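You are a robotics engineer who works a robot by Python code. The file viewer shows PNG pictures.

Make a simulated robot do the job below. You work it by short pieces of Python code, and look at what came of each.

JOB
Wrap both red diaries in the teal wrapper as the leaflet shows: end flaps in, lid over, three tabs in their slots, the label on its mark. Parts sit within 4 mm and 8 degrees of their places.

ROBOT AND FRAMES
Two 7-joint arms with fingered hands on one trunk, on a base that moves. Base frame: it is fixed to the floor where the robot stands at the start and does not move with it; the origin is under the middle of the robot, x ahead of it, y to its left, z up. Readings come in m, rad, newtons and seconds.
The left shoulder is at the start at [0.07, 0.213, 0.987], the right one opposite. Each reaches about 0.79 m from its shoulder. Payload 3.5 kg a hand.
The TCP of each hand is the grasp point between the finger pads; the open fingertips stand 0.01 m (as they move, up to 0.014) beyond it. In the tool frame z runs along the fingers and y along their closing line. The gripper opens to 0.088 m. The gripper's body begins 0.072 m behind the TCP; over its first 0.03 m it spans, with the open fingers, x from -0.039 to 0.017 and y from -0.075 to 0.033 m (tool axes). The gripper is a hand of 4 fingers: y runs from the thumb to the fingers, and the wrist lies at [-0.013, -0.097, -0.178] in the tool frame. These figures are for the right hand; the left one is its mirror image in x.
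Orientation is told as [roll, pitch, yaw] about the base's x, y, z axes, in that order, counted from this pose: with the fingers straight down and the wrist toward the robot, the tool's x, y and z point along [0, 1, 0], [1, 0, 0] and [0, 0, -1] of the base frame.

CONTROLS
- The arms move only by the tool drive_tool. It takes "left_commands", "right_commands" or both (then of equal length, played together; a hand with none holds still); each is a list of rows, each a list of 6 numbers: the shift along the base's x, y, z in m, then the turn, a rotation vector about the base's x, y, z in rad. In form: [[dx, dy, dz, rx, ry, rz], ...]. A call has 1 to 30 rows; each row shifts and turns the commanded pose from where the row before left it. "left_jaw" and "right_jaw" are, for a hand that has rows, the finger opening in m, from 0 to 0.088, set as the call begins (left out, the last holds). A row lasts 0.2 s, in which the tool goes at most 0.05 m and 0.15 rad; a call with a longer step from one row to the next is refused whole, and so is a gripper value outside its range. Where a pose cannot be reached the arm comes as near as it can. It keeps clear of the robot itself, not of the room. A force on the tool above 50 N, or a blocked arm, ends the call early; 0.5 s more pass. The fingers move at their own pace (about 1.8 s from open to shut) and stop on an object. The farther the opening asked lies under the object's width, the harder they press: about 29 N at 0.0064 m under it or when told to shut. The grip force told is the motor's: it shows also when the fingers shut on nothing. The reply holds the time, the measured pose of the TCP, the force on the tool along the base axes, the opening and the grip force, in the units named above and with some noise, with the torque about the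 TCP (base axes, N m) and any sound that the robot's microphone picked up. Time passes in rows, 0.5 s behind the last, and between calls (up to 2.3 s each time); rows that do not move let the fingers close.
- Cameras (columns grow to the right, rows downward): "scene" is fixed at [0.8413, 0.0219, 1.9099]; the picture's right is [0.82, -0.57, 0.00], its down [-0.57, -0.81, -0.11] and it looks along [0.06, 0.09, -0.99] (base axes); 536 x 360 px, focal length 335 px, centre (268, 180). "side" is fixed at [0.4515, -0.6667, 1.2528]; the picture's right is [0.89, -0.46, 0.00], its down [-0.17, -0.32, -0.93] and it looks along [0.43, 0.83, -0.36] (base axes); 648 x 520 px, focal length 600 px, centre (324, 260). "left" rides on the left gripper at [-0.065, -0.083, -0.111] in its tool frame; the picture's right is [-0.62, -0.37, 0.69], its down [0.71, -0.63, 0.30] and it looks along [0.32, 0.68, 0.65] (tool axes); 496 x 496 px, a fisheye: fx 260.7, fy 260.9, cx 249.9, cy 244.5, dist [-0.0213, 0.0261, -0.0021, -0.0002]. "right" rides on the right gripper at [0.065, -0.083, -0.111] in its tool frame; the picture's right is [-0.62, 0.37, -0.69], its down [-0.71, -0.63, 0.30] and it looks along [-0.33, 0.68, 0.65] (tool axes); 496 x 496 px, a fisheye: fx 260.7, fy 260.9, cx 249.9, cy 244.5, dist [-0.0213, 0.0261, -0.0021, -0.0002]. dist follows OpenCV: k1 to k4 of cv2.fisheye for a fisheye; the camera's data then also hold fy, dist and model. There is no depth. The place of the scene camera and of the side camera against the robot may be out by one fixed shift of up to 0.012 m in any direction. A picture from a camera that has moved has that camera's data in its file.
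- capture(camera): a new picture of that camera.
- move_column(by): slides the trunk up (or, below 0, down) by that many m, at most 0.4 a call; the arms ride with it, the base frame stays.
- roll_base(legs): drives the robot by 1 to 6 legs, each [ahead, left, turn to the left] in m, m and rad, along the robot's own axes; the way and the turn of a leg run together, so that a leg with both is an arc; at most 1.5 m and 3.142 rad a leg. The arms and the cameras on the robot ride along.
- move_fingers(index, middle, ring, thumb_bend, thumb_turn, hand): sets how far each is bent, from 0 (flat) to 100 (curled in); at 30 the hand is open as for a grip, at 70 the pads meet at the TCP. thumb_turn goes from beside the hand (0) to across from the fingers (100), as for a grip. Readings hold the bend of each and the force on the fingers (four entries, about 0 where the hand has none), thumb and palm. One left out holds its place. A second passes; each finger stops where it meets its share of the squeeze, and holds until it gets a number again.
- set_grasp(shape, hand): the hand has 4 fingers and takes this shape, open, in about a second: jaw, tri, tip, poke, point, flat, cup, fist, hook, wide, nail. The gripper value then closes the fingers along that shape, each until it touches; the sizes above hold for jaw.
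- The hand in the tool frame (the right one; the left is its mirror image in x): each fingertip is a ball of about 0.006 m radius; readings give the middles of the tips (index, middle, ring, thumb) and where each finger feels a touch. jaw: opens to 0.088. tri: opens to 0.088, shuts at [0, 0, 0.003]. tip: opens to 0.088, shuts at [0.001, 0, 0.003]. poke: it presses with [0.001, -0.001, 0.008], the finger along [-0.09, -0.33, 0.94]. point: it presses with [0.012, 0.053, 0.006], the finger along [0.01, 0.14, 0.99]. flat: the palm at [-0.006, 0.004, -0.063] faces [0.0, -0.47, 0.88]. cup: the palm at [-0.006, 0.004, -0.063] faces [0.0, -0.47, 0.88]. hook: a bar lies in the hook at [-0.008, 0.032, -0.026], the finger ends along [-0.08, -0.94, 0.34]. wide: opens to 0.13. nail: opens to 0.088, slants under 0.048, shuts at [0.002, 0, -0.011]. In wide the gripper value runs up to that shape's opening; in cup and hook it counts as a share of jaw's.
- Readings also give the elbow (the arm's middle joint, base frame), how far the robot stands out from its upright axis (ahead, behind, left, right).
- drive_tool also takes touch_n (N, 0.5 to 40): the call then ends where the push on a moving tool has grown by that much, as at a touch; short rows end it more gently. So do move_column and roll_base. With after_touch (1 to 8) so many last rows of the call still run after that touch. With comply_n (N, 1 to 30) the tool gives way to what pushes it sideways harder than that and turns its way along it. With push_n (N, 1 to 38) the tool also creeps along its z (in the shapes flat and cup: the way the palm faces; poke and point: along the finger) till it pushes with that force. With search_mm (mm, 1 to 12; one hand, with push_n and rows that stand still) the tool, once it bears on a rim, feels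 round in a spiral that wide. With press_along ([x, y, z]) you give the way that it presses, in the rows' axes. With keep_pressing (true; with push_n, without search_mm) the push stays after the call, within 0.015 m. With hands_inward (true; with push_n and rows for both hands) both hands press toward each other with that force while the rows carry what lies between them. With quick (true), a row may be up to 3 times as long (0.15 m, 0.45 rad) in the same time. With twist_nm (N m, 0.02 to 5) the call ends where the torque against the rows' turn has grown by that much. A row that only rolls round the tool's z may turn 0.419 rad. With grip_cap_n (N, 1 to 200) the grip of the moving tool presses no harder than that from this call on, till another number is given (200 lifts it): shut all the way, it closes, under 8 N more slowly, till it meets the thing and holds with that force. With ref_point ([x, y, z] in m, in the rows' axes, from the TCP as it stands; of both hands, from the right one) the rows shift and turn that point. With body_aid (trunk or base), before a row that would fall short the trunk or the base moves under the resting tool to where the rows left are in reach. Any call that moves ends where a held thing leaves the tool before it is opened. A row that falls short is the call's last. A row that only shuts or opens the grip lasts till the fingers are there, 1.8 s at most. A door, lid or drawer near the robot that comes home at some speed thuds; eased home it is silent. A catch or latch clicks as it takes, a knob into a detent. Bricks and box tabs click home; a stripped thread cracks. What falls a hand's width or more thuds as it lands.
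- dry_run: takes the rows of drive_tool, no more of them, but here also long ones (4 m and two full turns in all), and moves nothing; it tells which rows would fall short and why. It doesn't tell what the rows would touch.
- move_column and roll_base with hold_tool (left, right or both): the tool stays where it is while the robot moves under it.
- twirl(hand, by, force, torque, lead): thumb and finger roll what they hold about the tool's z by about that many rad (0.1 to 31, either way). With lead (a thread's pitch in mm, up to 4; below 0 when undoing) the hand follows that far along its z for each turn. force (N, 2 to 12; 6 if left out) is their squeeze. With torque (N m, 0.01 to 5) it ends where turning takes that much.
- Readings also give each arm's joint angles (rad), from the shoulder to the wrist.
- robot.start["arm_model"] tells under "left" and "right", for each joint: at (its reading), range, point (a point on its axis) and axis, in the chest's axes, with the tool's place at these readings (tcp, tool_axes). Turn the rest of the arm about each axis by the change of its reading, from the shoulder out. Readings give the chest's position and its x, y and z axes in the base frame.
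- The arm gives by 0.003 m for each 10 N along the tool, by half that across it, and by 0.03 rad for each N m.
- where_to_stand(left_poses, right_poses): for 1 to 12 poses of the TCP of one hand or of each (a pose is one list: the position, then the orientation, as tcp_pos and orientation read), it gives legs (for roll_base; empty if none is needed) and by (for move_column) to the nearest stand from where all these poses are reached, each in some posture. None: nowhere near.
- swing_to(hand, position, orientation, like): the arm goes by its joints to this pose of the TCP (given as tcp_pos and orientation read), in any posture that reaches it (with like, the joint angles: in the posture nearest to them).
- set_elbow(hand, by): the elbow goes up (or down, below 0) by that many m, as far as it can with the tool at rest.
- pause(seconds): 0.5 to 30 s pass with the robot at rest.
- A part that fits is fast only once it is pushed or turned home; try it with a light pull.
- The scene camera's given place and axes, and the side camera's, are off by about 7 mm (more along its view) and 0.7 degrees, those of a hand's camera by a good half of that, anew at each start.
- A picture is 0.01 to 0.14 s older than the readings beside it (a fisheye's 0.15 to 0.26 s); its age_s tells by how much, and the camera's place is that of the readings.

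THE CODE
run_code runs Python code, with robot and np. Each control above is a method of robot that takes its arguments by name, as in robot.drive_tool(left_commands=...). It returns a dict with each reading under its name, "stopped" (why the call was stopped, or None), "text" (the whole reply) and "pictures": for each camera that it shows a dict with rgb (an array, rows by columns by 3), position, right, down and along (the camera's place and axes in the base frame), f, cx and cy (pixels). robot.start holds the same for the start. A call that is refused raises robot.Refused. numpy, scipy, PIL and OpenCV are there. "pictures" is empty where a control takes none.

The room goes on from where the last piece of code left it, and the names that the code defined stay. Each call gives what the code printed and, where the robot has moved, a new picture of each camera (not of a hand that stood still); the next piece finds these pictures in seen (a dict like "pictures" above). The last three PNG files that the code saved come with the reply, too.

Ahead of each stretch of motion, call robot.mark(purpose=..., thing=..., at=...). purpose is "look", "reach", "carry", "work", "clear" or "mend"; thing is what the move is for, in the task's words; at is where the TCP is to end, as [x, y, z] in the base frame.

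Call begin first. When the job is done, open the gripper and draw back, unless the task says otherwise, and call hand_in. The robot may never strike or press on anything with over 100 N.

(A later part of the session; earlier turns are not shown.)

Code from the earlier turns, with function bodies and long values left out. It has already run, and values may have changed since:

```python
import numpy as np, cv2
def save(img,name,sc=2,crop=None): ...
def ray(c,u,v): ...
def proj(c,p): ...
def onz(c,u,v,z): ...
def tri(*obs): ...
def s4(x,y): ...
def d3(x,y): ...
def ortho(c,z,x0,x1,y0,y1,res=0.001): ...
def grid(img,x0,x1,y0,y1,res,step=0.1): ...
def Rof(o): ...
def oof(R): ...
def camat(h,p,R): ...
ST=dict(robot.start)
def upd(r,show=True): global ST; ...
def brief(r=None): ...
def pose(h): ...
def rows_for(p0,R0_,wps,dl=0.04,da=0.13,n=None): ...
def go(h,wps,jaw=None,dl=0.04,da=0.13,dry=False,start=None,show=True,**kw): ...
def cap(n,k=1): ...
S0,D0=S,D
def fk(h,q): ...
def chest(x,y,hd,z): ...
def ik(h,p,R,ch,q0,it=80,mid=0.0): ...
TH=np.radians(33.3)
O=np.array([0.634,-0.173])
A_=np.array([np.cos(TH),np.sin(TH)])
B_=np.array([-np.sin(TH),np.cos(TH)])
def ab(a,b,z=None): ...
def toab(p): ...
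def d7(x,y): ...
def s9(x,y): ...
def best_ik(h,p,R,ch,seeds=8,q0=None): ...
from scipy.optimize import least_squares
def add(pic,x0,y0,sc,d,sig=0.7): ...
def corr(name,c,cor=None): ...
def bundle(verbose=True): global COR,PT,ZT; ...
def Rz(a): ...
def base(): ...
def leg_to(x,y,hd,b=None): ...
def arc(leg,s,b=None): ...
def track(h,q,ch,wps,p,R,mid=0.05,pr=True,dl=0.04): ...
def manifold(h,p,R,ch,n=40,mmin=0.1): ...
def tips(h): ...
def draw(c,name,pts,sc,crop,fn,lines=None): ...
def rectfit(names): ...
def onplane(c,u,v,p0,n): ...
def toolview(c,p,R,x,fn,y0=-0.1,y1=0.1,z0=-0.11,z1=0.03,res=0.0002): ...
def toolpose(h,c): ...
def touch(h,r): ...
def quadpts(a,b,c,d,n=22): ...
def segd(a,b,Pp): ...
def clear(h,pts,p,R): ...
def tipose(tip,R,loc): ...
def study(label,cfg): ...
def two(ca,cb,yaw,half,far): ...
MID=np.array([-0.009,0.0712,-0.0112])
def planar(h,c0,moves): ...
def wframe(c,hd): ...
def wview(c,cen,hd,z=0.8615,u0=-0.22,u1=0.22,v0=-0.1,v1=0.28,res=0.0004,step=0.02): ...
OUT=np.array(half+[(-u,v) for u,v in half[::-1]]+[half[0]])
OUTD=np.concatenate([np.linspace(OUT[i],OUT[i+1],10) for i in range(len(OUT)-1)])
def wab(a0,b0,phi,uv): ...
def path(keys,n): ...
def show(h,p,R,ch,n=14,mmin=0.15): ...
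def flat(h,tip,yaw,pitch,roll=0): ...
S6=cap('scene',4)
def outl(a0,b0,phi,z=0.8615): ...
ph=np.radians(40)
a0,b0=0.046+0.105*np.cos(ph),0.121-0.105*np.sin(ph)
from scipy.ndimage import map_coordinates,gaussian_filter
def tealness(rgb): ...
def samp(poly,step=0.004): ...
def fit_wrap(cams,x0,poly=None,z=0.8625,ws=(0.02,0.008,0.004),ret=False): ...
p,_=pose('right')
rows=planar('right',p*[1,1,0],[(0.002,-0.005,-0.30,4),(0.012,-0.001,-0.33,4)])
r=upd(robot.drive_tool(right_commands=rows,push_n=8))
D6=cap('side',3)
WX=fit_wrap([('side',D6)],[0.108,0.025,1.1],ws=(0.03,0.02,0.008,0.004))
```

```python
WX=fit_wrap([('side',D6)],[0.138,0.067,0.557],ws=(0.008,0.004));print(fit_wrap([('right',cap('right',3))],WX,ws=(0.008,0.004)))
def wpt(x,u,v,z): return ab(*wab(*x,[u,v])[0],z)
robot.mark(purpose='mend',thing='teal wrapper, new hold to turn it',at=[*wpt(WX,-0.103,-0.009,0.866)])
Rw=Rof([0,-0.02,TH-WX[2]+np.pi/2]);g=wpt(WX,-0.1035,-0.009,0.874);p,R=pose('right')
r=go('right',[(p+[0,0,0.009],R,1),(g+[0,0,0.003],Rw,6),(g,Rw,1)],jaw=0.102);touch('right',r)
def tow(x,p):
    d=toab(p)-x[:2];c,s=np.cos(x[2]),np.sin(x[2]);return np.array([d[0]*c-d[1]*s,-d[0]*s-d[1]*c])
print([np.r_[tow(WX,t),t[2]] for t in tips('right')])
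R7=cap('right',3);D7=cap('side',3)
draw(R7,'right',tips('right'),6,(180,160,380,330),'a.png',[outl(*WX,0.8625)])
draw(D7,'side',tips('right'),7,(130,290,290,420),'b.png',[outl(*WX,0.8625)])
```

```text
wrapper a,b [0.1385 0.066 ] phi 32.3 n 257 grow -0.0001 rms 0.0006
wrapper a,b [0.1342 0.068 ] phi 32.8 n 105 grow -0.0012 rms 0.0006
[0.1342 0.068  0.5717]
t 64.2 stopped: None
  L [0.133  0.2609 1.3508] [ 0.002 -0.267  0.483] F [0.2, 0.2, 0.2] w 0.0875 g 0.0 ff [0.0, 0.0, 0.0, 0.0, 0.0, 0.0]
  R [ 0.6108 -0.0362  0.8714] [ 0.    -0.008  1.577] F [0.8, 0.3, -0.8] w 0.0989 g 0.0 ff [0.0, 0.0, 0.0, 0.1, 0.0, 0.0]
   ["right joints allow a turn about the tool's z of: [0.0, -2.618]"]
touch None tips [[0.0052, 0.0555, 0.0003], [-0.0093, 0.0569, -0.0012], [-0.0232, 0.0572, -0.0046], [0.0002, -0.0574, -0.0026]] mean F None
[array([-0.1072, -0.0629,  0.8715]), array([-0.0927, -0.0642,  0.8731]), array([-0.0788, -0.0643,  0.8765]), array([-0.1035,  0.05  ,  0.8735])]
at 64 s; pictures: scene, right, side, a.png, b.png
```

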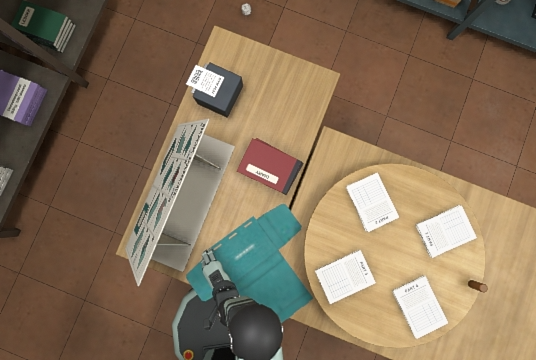

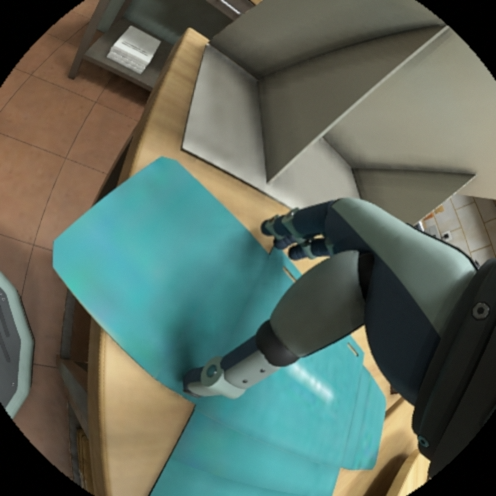

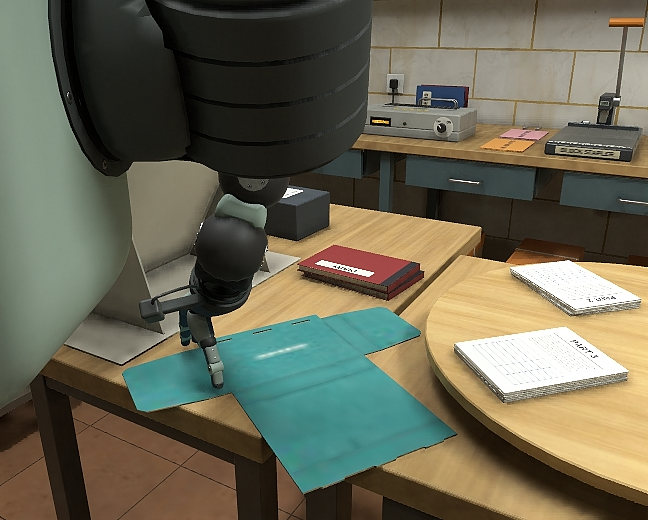

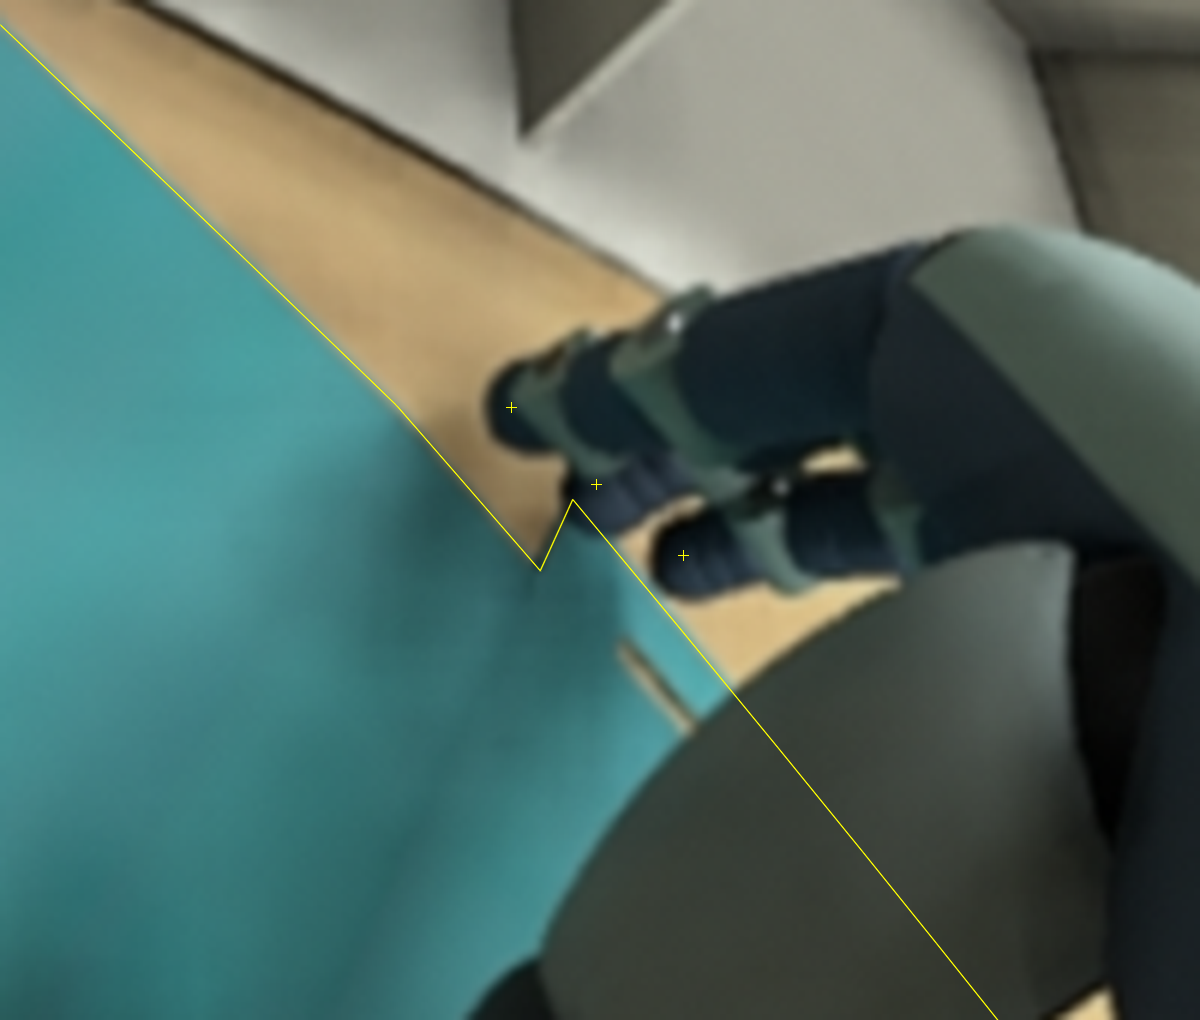

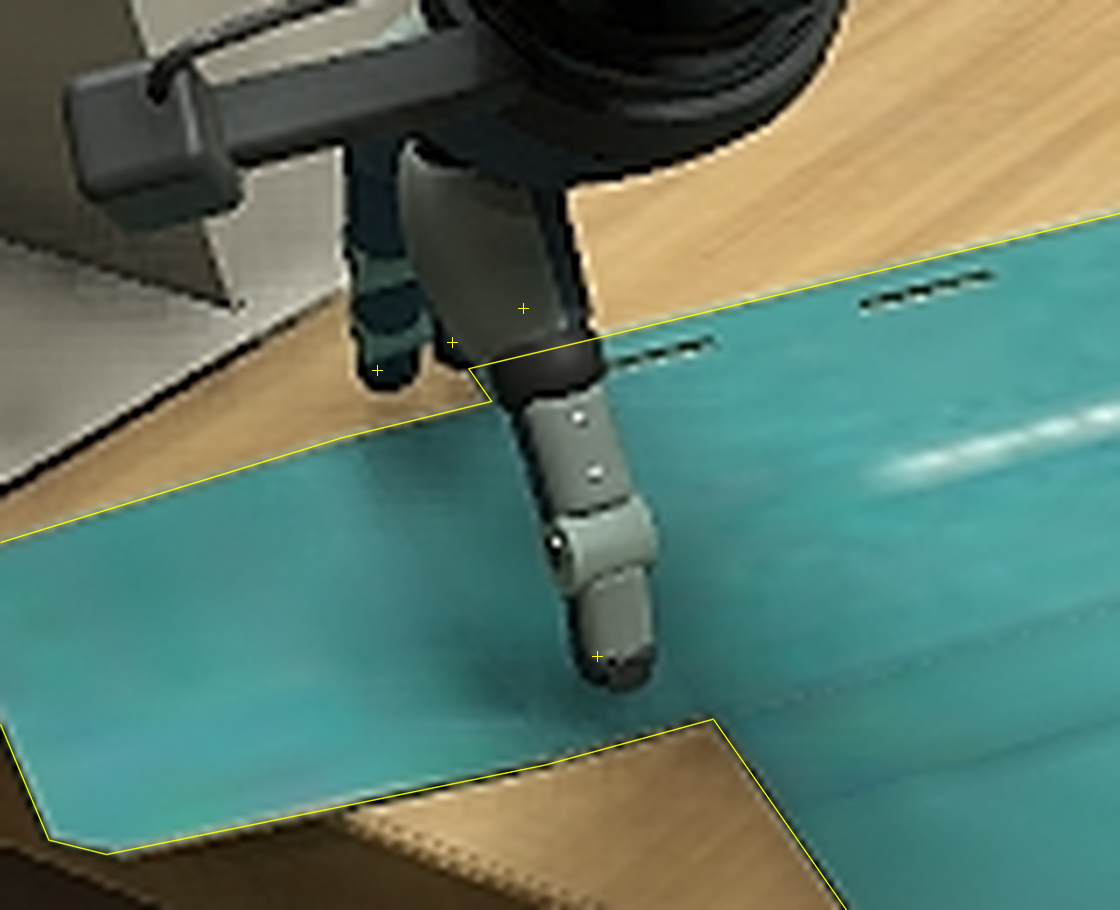

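```python
robot.mark(purpose='work',thing='turn the teal wrapper square to the diaries, lid toward the table edge',at=[*ab(0.10,0.118),0.867])
Rw=Rof([0.07,-0.02,TH-WX[2]+np.pi/2]);g=wpt(WX,-0.1052,-0.0105,0.867)
p,R=pose('right');rows=rows_for(p,R,[(g+[0,0,0.003],Rw,1),(g,Rw,1)])+[[0]*6]*2
r=upd(robot.drive_tool(right_commands=rows,push_n=7));touch('right',r);print([np.r_[tow(WX,t),t[2]] for t in tips('right')])
rows=planar('right',wpt(WX,-0.105,0,0),[(0.006,-0.004,-0.52,8)])
r=upd(robot.drive_tool(right_commands=rows,push_n=7));touch('right',r);print(ST['right_joint angles'],toab(ST['right_elbow']))
D6=cap('side',3);S6=cap('scene',3)
draw(D6,'side',None,2.6,(60,220,520,520),'a.png',[outl(0.112,0.03,np.radians(58))])
```

```text
t 65.5 stopped: None
  L [0.1331 0.2594 1.3507] [ 0.002 -0.267  0.483] F [0.0, 0.8, 0.1] w 0.0875 g 0.1 ff [0.1, 0.1, 0.0, 0.1, 0.1, 0.0]
  R [ 0.6072 -0.033   0.8656] [ 0.07  -0.018  1.592] F [0.2, -0.8, 9.1] w 0.0993 g 0.1 ff [0.0, 3.2, 0.0, 0.0, 6.3, 0.1]
   ["right joints allow a turn about the tool's z of: [0.175, -2.618]"]
touch [None, [-0.013, 0.0604, 0.0051], None, [-0.0033, -0.0607, 0.002]] tips [[0.0052, 0.0555, 0.0003], [-0.0093, 0.0569, -0.0012], [-0.0232, 0.0572, -0.0046], [0.0009, -0.0573, -0.0029]] mean F [0.69, -0.26, 9.83]
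[array([-0.1116, -0.0661,  0.8667]), array([-0.097 , -0.0676,  0.8672]), array([-0.0829, -0.0679,  0.8696]), array([-0.1067,  0.0467,  0.8675])]
t 67.8 stopped: None
  L [0.1328 0.2596 1.3508] [ 0.002 -0.267  0.483] F [-0.1, -0.5, -0.2] w 0.0875 g 0.1 ff [0.1, 0.0, 0.1, 0.0, 0.0, 0.0]
  R [ 0.6213 -0.0338  0.8648] [ 0.066 -0.015  1.078] F [-1.2, 0.6, 7.3] w 0.099 g 0.1 ff [0.0, 2.2, 0.1, 0.0, 5.9, 0.0]
   ["right joints allow a turn about the tool's z of: [3.665, 0.0]"]
touch [None, [-0.0135, 0.0598, 0.0051], None, [-0.0036, -0.0607, 0.0023]] tips [[0.0052, 0.0555, 0.0003], [-0.0101, 0.0565, -0.0016], [-0.0232, 0.0572, -0.0046], [0.0017, -0.0572, -0.0025]] mean F None
[1.909, -0.026, 0.478, 2.204, 0.665, 0.874, 0.45] [0.0738 0.0201]
at 68 s; pictures: scene, right, side, a.png
```

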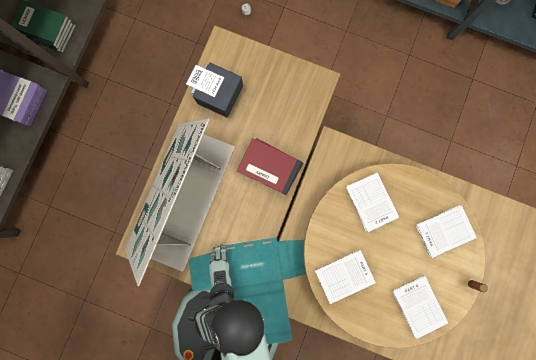

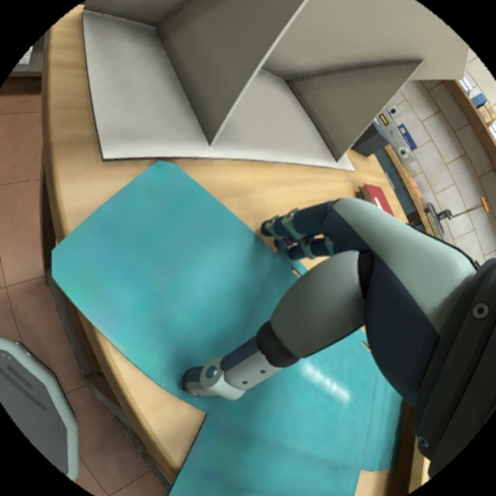

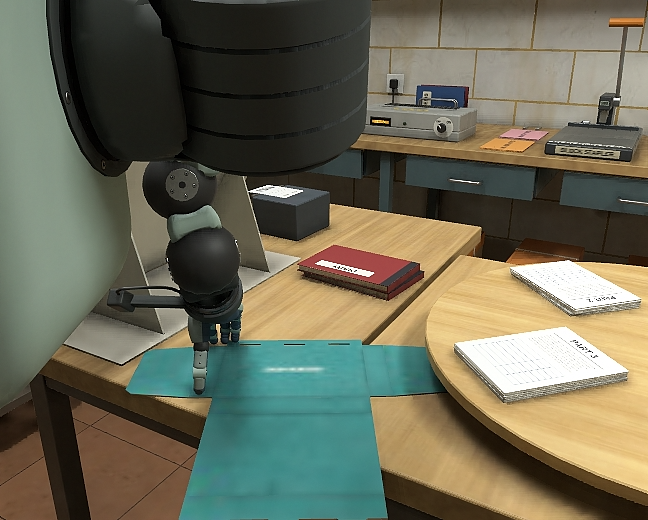

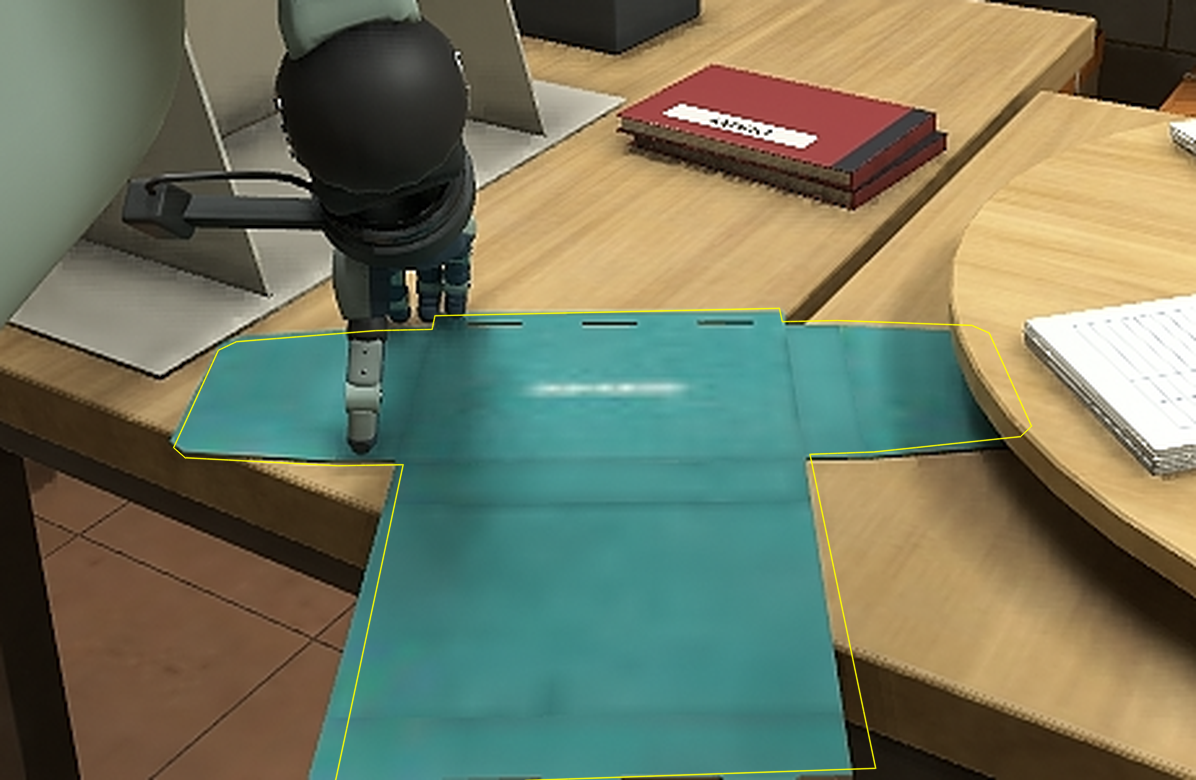

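```python
WX=fit_wrap([('side',D6)],[0.112,0.03,np.radians(59.5)],ws=(0.008,0.004));wc=wab(*WX,[-0.105,0])[0];print(wc,[np.r_[tow(WX,t),t[2]] for t in tips('right')])
rem=np.radians(90)-WX[2]
mv=[(0.008,-0.005,-rem*0.3,3),(0.090-wc[0]-0.008,0.117-wc[1]+0.005,-rem*0.7,6)]
x=WX.copy();c=wc.copy()
for da,db,dy,n in mv:
    for i in range(n):
        c=c+np.array([da,db])/n;x[2]-=dy/n;x[:2]=c-wab(0,0,x[2],[-0.105,0])[0];q=wab(*x,OUTD)
        print(x.round(3),'bmax %.3f'%q[:,1].max(),'disc %.3f'%np.hypot(q[:,0]-0.3015,q[:,1]+0.3505).min(),'com',wab(*x,[0,0.06])[0].round(3))
rows=planar('right',np.r_[ab(*wc),0],mv)
print(robot.dry_run(right_commands=rows)['text'])
r=upd(robot.drive_tool(right_commands=rows,push_n=7));touch('right',r);print(ST['right_joint angles'],toab(ST['right_elbow']))
D6=cap('side',3);S6=cap('scene',3)
WX=fit_wrap([('side',D6)],x,ws=(0.015,0.008,0.004))
draw(D6,'side',None,2.6,(60,220,520,520),'a.png',[outl(*WX)])
```

```text
wrapper a,b [0.109  0.0291] phi 59.8 n 215 grow 0.0000 rms 0.0006
[0.0561 0.1198] [array([-0.1067, -0.0658,  0.8657]), array([-0.0912, -0.0663,  0.8666]), array([-0.078 , -0.0666,  0.8687]), array([-0.1064,  0.047 ,  0.8665])]
[0.107 0.025 1.096] bmax 0.213 disc 0.233 com [ 0.053 -0.003]
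[0.104 0.021 1.149] bmax 0.211 disc 0.229 com [ 0.05  -0.004]
[0.102 0.017 1.202] bmax 0.209 disc 0.225 com [ 0.046 -0.005]
[0.1   0.015 1.263] bmax 0.209 disc 0.223 com [ 0.043 -0.003]
[0.098 0.014 1.325] bmax 0.208 disc 0.223 com [ 0.04  -0.001]
[0.096 0.013 1.386] bmax 0.207 disc 0.225 com [0.037 0.002]
[0.094 0.012 1.448] bmax 0.206 disc 0.229 com [0.035 0.005]
[0.092 0.012 1.509] bmax 0.204 disc 0.234 com [0.032 0.008]
[0.09  0.012 1.571] bmax 0.202 disc 0.241 com [0.03  0.012]
every row is in reach
right fingertips at the last pose, as now bent (base frame): [[0.698, 0.011, 0.864], [0.707, 0.0, 0.864], [0.714, -0.012, 0.866], [0.604, -0.05, 0.865]]
t 70.0 stopped: None
  L [0.1331 0.2598 1.3507] [ 0.002 -0.267  0.483] F [-0.4, 0.5, 0.6] w 0.0875 g 0.1 ff [0.1, 0.0, 0.1, 0.0, 0.0, 0.1]
  R [ 0.6535 -0.0218  0.864 ] [ 0.067 -0.016  0.55 ] F [0.1, -0.3, 7.0] w 0.099 g 0.0 ff [0.1, 1.3, 0.1, 0.0, 6.5, 0.0]
   ["right joints allow a turn about the tool's z of: [3.316, -0.524]"]
touch [None, [-0.0143, 0.0604, 0.0052], None, [-0.0046, -0.0607, 0.0016]] tips [[0.0052, 0.0555, 0.0003], [-0.0101, 0.0565, -0.0016], [-0.0232, 0.0572, -0.0046], [-0.0012, -0.0577, -0.003]] mean F None
[1.852, -0.119, 0.588, 2.044, 1.087, 0.55, 1.114] [0.0561 0.0471]
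wrapper a,b [0.0899 0.0105] phi 89.2 n 255 grow -0.0000 rms 0.0007
at 70 s; pictures: scene, right, side, a.png
```

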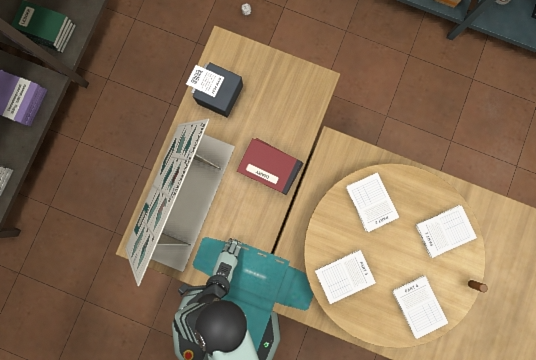

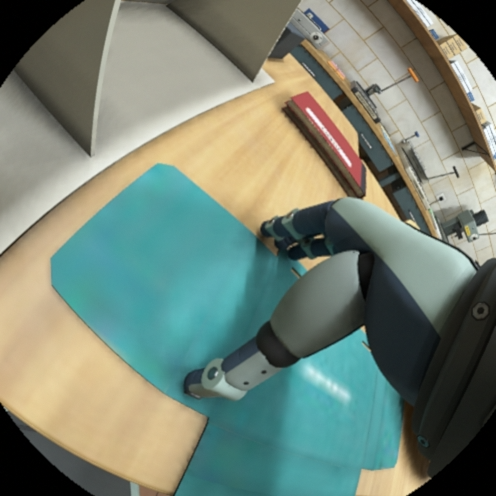

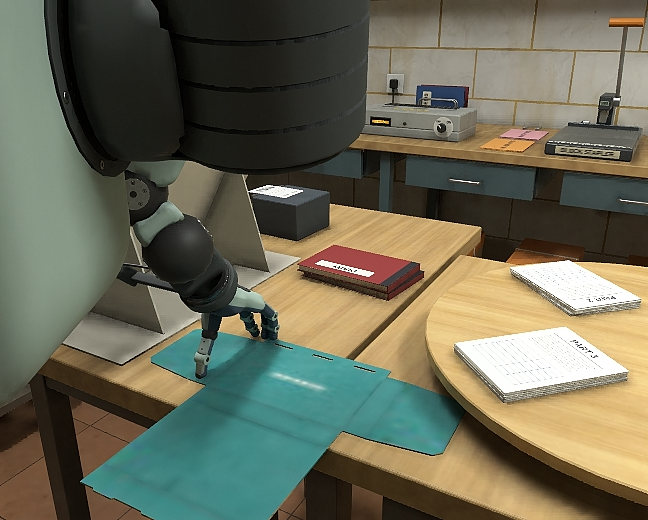

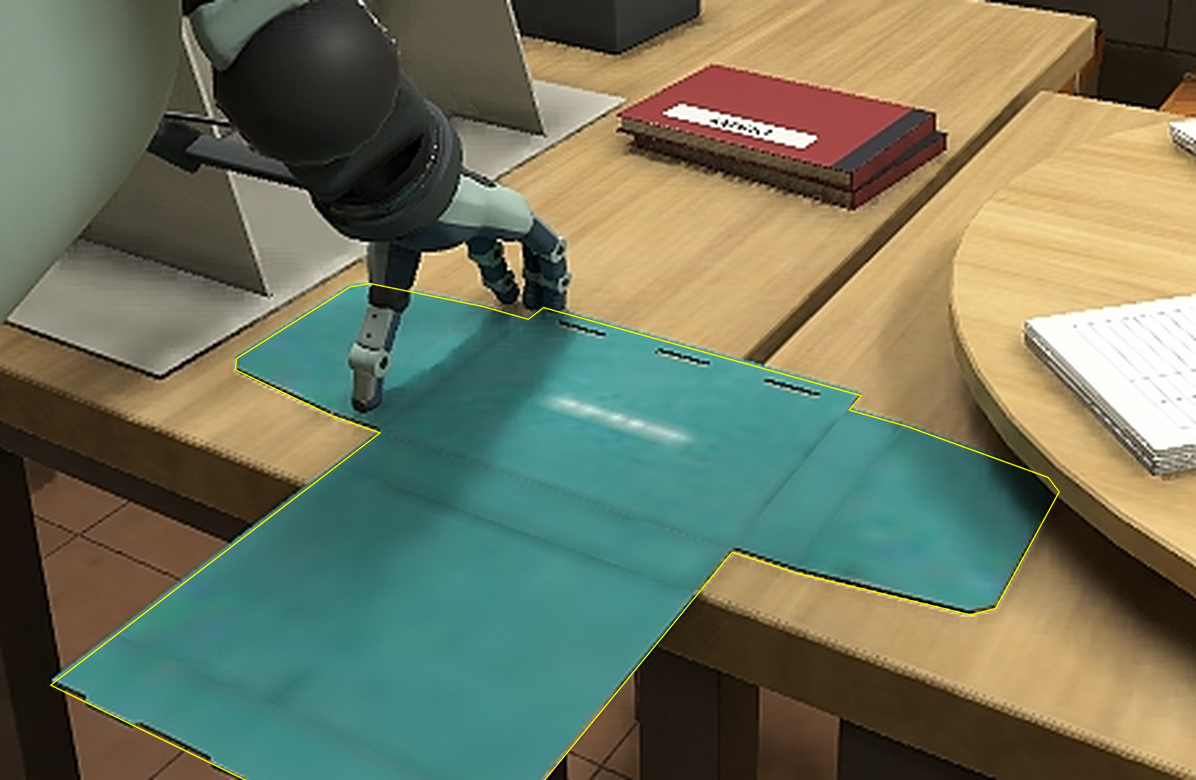

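```python
def farp(a,b,yaw,pitch=0.35,z=0.868):
    R=Rof([0,pitch,TH+yaw]);return ab(a,b,z)-R@MID,R
def nearp(a,b,yaw,pitch=0.35,z=0.868): return flat('left',ab(a,b,z),TH+yaw,pitch)
tests=[('R grip','right',*farp(0.30,0.08,0)),('R put','right',*farp(0.154,0.01,0)),('R out','right',*farp(0.094,0.01,0)),('L grip','left',*nearp(0.171,0.08,-0.3)),('L put','left',*nearp(0.026,0.01,-0.3)),('L out','left',*nearp(-0.034,0.01,-0.3))]
for stand in [(-0.42,-0.02,0.2,1.2),(-0.44,0.0,0.3,1.15)]:
    ch=chest(*ab(*stand[:2]),TH+stand[2],stand[3]);print('STAND',stand)
    for nm,h,p,R in tests:
        print(nm);show(h,np.array(p),R,ch,14,0.08)
```

```text
STAND (-0.42, -0.02, 0.2, 1.2)
R grip
   none
R put
   0.14 [ 1.58  0.26  1.37  1.47  1.32  0.26 -0.17] elb [-0.01 -0.21] 1.2 clr 0.164
   0.53 [ 1.87  0.13  0.88  1.56  0.94 -0.01  0.06] elb [-0.03 -0.17] 1.27 clr 0.164
R out
   0.24 [1.73 0.23 1.17 1.77 1.23 0.21 0.15] elb [-0.02 -0.2 ] 1.24 clr 0.177
   0.41 [2.04 0.01 0.72 1.84 0.76 0.02 0.36] elb [-0.05 -0.15] 1.31 clr 0.177
L grip
   0.22 [ 1.42  0.2   1.58  1.27  1.25  0.28 -1.06] elb [-0.12  0.29] 1.16 clr 0.018
   0.34 [ 1.94 -0.06  0.6   1.45  0.46 -0.21 -0.46] elb [-0.11  0.22] 1.28 clr 0.054
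L put
   0.41 [ 1.86  0.01  1.    1.97  0.89  0.23 -0.18] elb [-0.11  0.24] 1.27 clr 0.113
   0.14 [ 2.16 -0.26  0.66  2.    0.42  0.12  0.02] elb [-0.14  0.16] 1.34 clr 0.161
L out
   0.11 [ 1.56  0.1   1.32  2.15  1.35  0.44 -0.04] elb [-0.11  0.26] 1.19 clr 0.076
   0.32 [ 1.94 -0.08  0.96  2.19  0.86  0.32  0.07] elb [-0.11  0.21] 1.29 clr 0.145
STAND (-0.44, 0.0, 0.3, 1.15)
R grip
   0.18 [ 1.6  -0.22  0.24  0.27  0.67 -0.94 -0.13] elb [-0.06 -0.03] 1.13 clr 0.115
   0.18 [ 1.77 -0.22 -0.14  0.64 -0.05 -0.87  0.56] elb [-0.05 -0.04] 1.18 clr 0.115
R put
   0.15 [ 1.76  0.46  1.28  1.63  1.32  0.13 -0.12] elb [-0.02 -0.21] 1.2 clr 0.164
   0.45 [ 2.    0.35  0.89  1.69  1.02 -0.04  0.02] elb [-0.03 -0.18] 1.25 clr 0.164
   0.51 [ 2.21  0.11  0.46  1.75  0.57 -0.2   0.24] elb [-0.07 -0.13] 1.31 clr 0.164
   0.08 [ 2.3  -0.32 -0.05  1.77 -0.11 -0.26  0.58] elb [-0.12 -0.03] 1.32 clr 0.164
R out
   0.09 [1.78 0.48 1.29 1.9  1.38 0.17 0.14] elb [-0.02 -0.21] 1.2 clr 0.177
   0.55 [ 2.18  0.24  0.71  1.97  0.82 -0.03  0.31] elb [-0.06 -0.16] 1.3 clr 0.177
   0.31 [ 2.37 -0.09  0.32  2.    0.32 -0.12  0.49] elb [-0.11 -0.08] 1.34 clr 0.177
L grip
   0.28 [ 1.63 -0.08  1.39  1.02  1.19 -0.   -1.06] elb [-0.14  0.26] 1.16 clr 0.039
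   0.24 [ 1.88 -0.16  0.88  1.18  0.75 -0.34 -0.67] elb [-0.15  0.24] 1.22 clr 0.049
L put
   0.23 [ 1.72 -0.04  1.38  1.77  1.24  0.17 -0.37] elb [-0.15  0.27] 1.19 clr 0.105
   0.25 [ 2.02 -0.15  1.06  1.83  0.84 -0.   -0.2 ] elb [-0.16  0.24] 1.26 clr 0.135
   0.09 [ 2.25 -0.31  0.81  1.86  0.47 -0.1  -0.04] elb [-0.19  0.18] 1.31 clr 0.164
L out
   0.11 [ 1.69 -0.03  1.43  2.02  1.35  0.25 -0.13] elb [-0.15  0.27] 1.18 clr 0.110
   0.29 [ 1.97 -0.11  1.18  2.05  0.99  0.13 -0.04] elb [-0.16  0.25] 1.25 clr 0.149
at 70 s; pictures: none, as the robot has not moved
```

```python
robot.mark(purpose='reach',thing='both red diaries',at=[0.916,0.147,0.864])
p,R=pose('right');Rp=Rof([0,0.095,0.459]);dr=np.array([np.cos(0.459),np.sin(0.459),0]);g=np.array([0.914,0.1455,0.8640])
wp=[(p+[0,0,0.006],R,1),(p+[0.01,0,0.035],Rof([0.03,0.02,0.53]),1),(g+dr*0.0+[-0.05,-0.03,0.045],Rp,7),(g+dr*0.004+[0,0,0.03],Rp,2),(g+dr*0.003+[0,0,0.012],Rp,1),(g+dr*0.002,Rp,2)]
go('right',wp,dry=True)
r=go('right',wp,jaw=0.13);touch('right',r);print(tips('right'))
D7=cap('side',3);R7=cap('right',3)
print(fit_wrap([('side',D7)],WX,ws=(0.008,0.004)))
draw(D7,'side',tips('right'),7,(270,190,440,320),'b.png')
```

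```text
14 every row is in reach
right fingertips at the last pose, as now bent (base frame): [[0.962, 0.175, 0.858], [0.971, 0.163, 0.859], [0.977, 0.151, 0.862], [0.864, 0.121, 0.871]]
t 73.4 stopped: None
  L [0.1329 0.2598 1.3507] [ 0.002 -0.267  0.483] F [-0.5, -0.9, -0.3] w 0.0875 g 0.0 ff [0.0, 0.0, 0.0, 0.0, 0.0, 0.0]
  R [0.9159 0.1494 0.8647] [0.002 0.099 0.458] F [0.5, 0.0, 2.1] w 0.1298 g 0.1 ff [0.0, 0.0, 0.0, 0.0, 2.5, 0.1]
   ["right joints allow a turn about the tool's z of: [0.0, -0.873]"]
touch [None, None, None, [0.0003, -0.0601, -0.014]] tips [[0.005, 0.0708, -0.0132], [-0.0083, 0.0711, -0.011], [-0.0232, 0.071, -0.014], [0.0, -0.0717, -0.0123]] mean F None
[[0.9781 0.1856 0.8708]
 [0.984  0.1737 0.8686]
 [0.9908 0.1604 0.8716]
 [0.853  0.1184 0.884 ]]
wrapper a,b [0.0896 0.0108] phi 89.3 n 271 grow 0.0000 rms 0.0008
[0.0896 0.0108 1.5588]
at 73 s; pictures: scene, right, side, b.png
```

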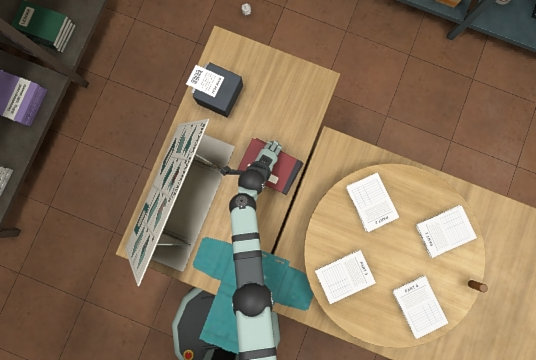

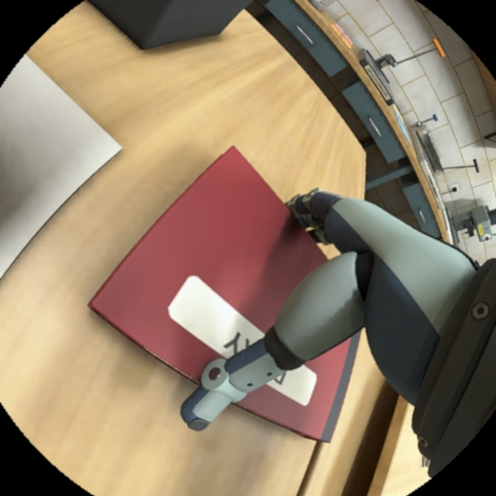

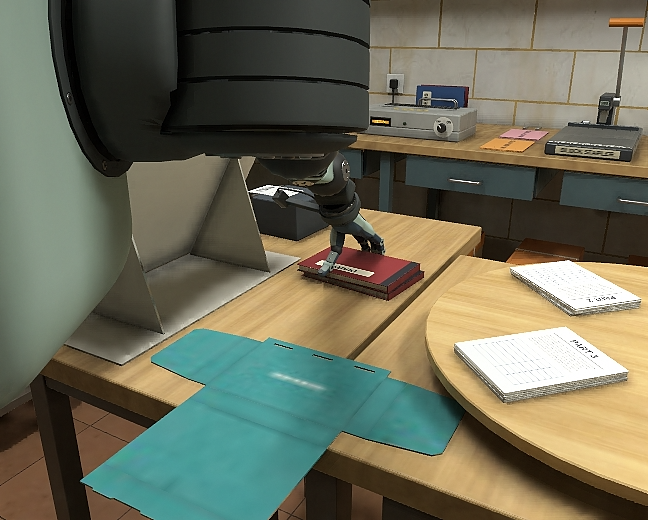

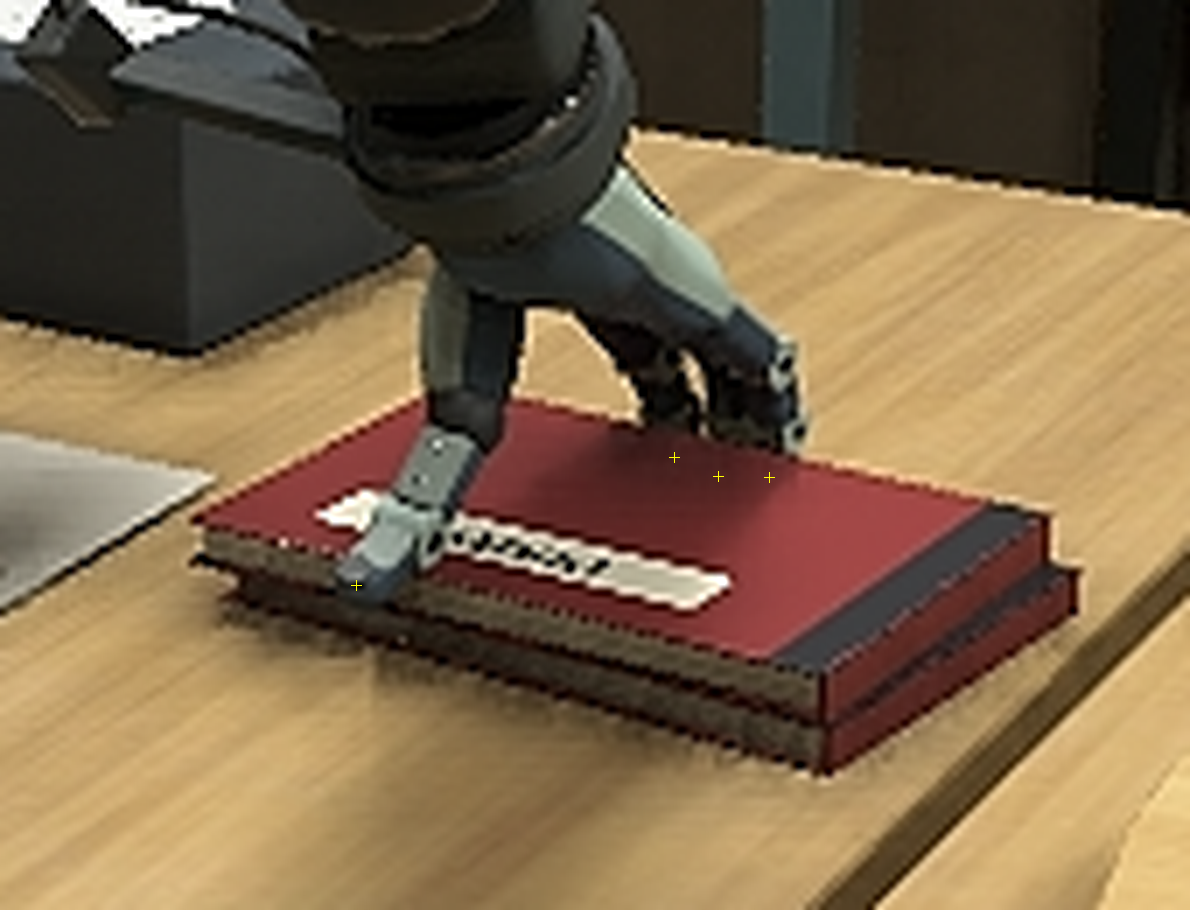

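```python
dc=corr('side',D7)
def sp(x,y,z,x0=270,y0=190,sc=7,c=None): return toab(onz(c or dc,x0+x/sc-.5,y0+y/sc-.5,z))
uNL,uNR,uFR=sp(192,517,0.8858),sp(822,674,0.8858),sp(1049,513,0.8858);lNR,lFR,lNL=sp(825,775,0.8608),sp(1080,612,0.8608),sp(218,602,0.8608)
for nm,(a,b,c) in {'upper':(uNL,uNR,uFR),'lower':(lNL,lNR,lFR)}.items():
    e=a-b;print(nm,(a+c)/2,'yaw %.1f'%np.degrees(np.arctan2(e[1],e[0])-np.pi/2),np.linalg.norm(e),np.linalg.norm(c-b))
cs=(lNL+lFR)/2
robot.mark(purpose='carry',thing='both red diaries, slid up to the wrapper',at=[*ab(0.235,0.10),0.864])
rows=planar('right',np.r_[ab(*cs),0],[(-0.012,0.0,0.005,2),(0.252-cs[0],0.084-cs[1],0.125,7),(-0.010,0,0,1)])
r=upd(robot.drive_tool(right_commands=rows));touch('right',r);print(ST['right_joint angles'],toab(ST['right_elbow']))
D7=cap('side',3);R7=cap('right',3)
draw(D7,'side',tips('right'),7,(220,250,400,390),'b.png')
draw(R7,'right',tips('right'),2.6,(0,0,496,496),'a.png')
```

```text
upper [0.4079 0.0883] yaw -3.9 0.16641107780539352 0.1133703762888708
lower [0.4145 0.0839] yaw -6.2 0.16659639201681534 0.11485172012810332
t 75.9 stopped: None
  L [0.1339 0.2611 1.3503] [ 0.002 -0.267  0.483] F [-0.2, 0.1, 0.1] w 0.0875 g 0.1 ff [0.0, 0.0, 0.1, 0.1, 0.0, 0.0]
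  R [0.7595 0.0436 0.8639] [-0.002  0.092  0.582] F [1.3, 0.3, 2.0] w 0.1298 g 0.1 ff [1.2, 0.3, 0.2, 0.0, 2.2, 0.0]
   ["right joints allow a turn about the tool's z of: [1.222, -2.618]"]
touch [[0.0049, 0.0648, -0.0137], [-0.0089, 0.0663, -0.011], None, [-0.0001, -0.0568, -0.0145]] tips [[0.0051, 0.0705, -0.0133], [-0.008, 0.071, -0.0122], [-0.0232, 0.071, -0.014], [0.0, -0.0717, -0.0123]] mean F None
[1.916, 0.04, 0.349, 1.67, 0.611, 0.241, 0.49] [ 0.0821 -0.0008]
at 76 s; pictures: scene, right, side, b.png, a.png
```

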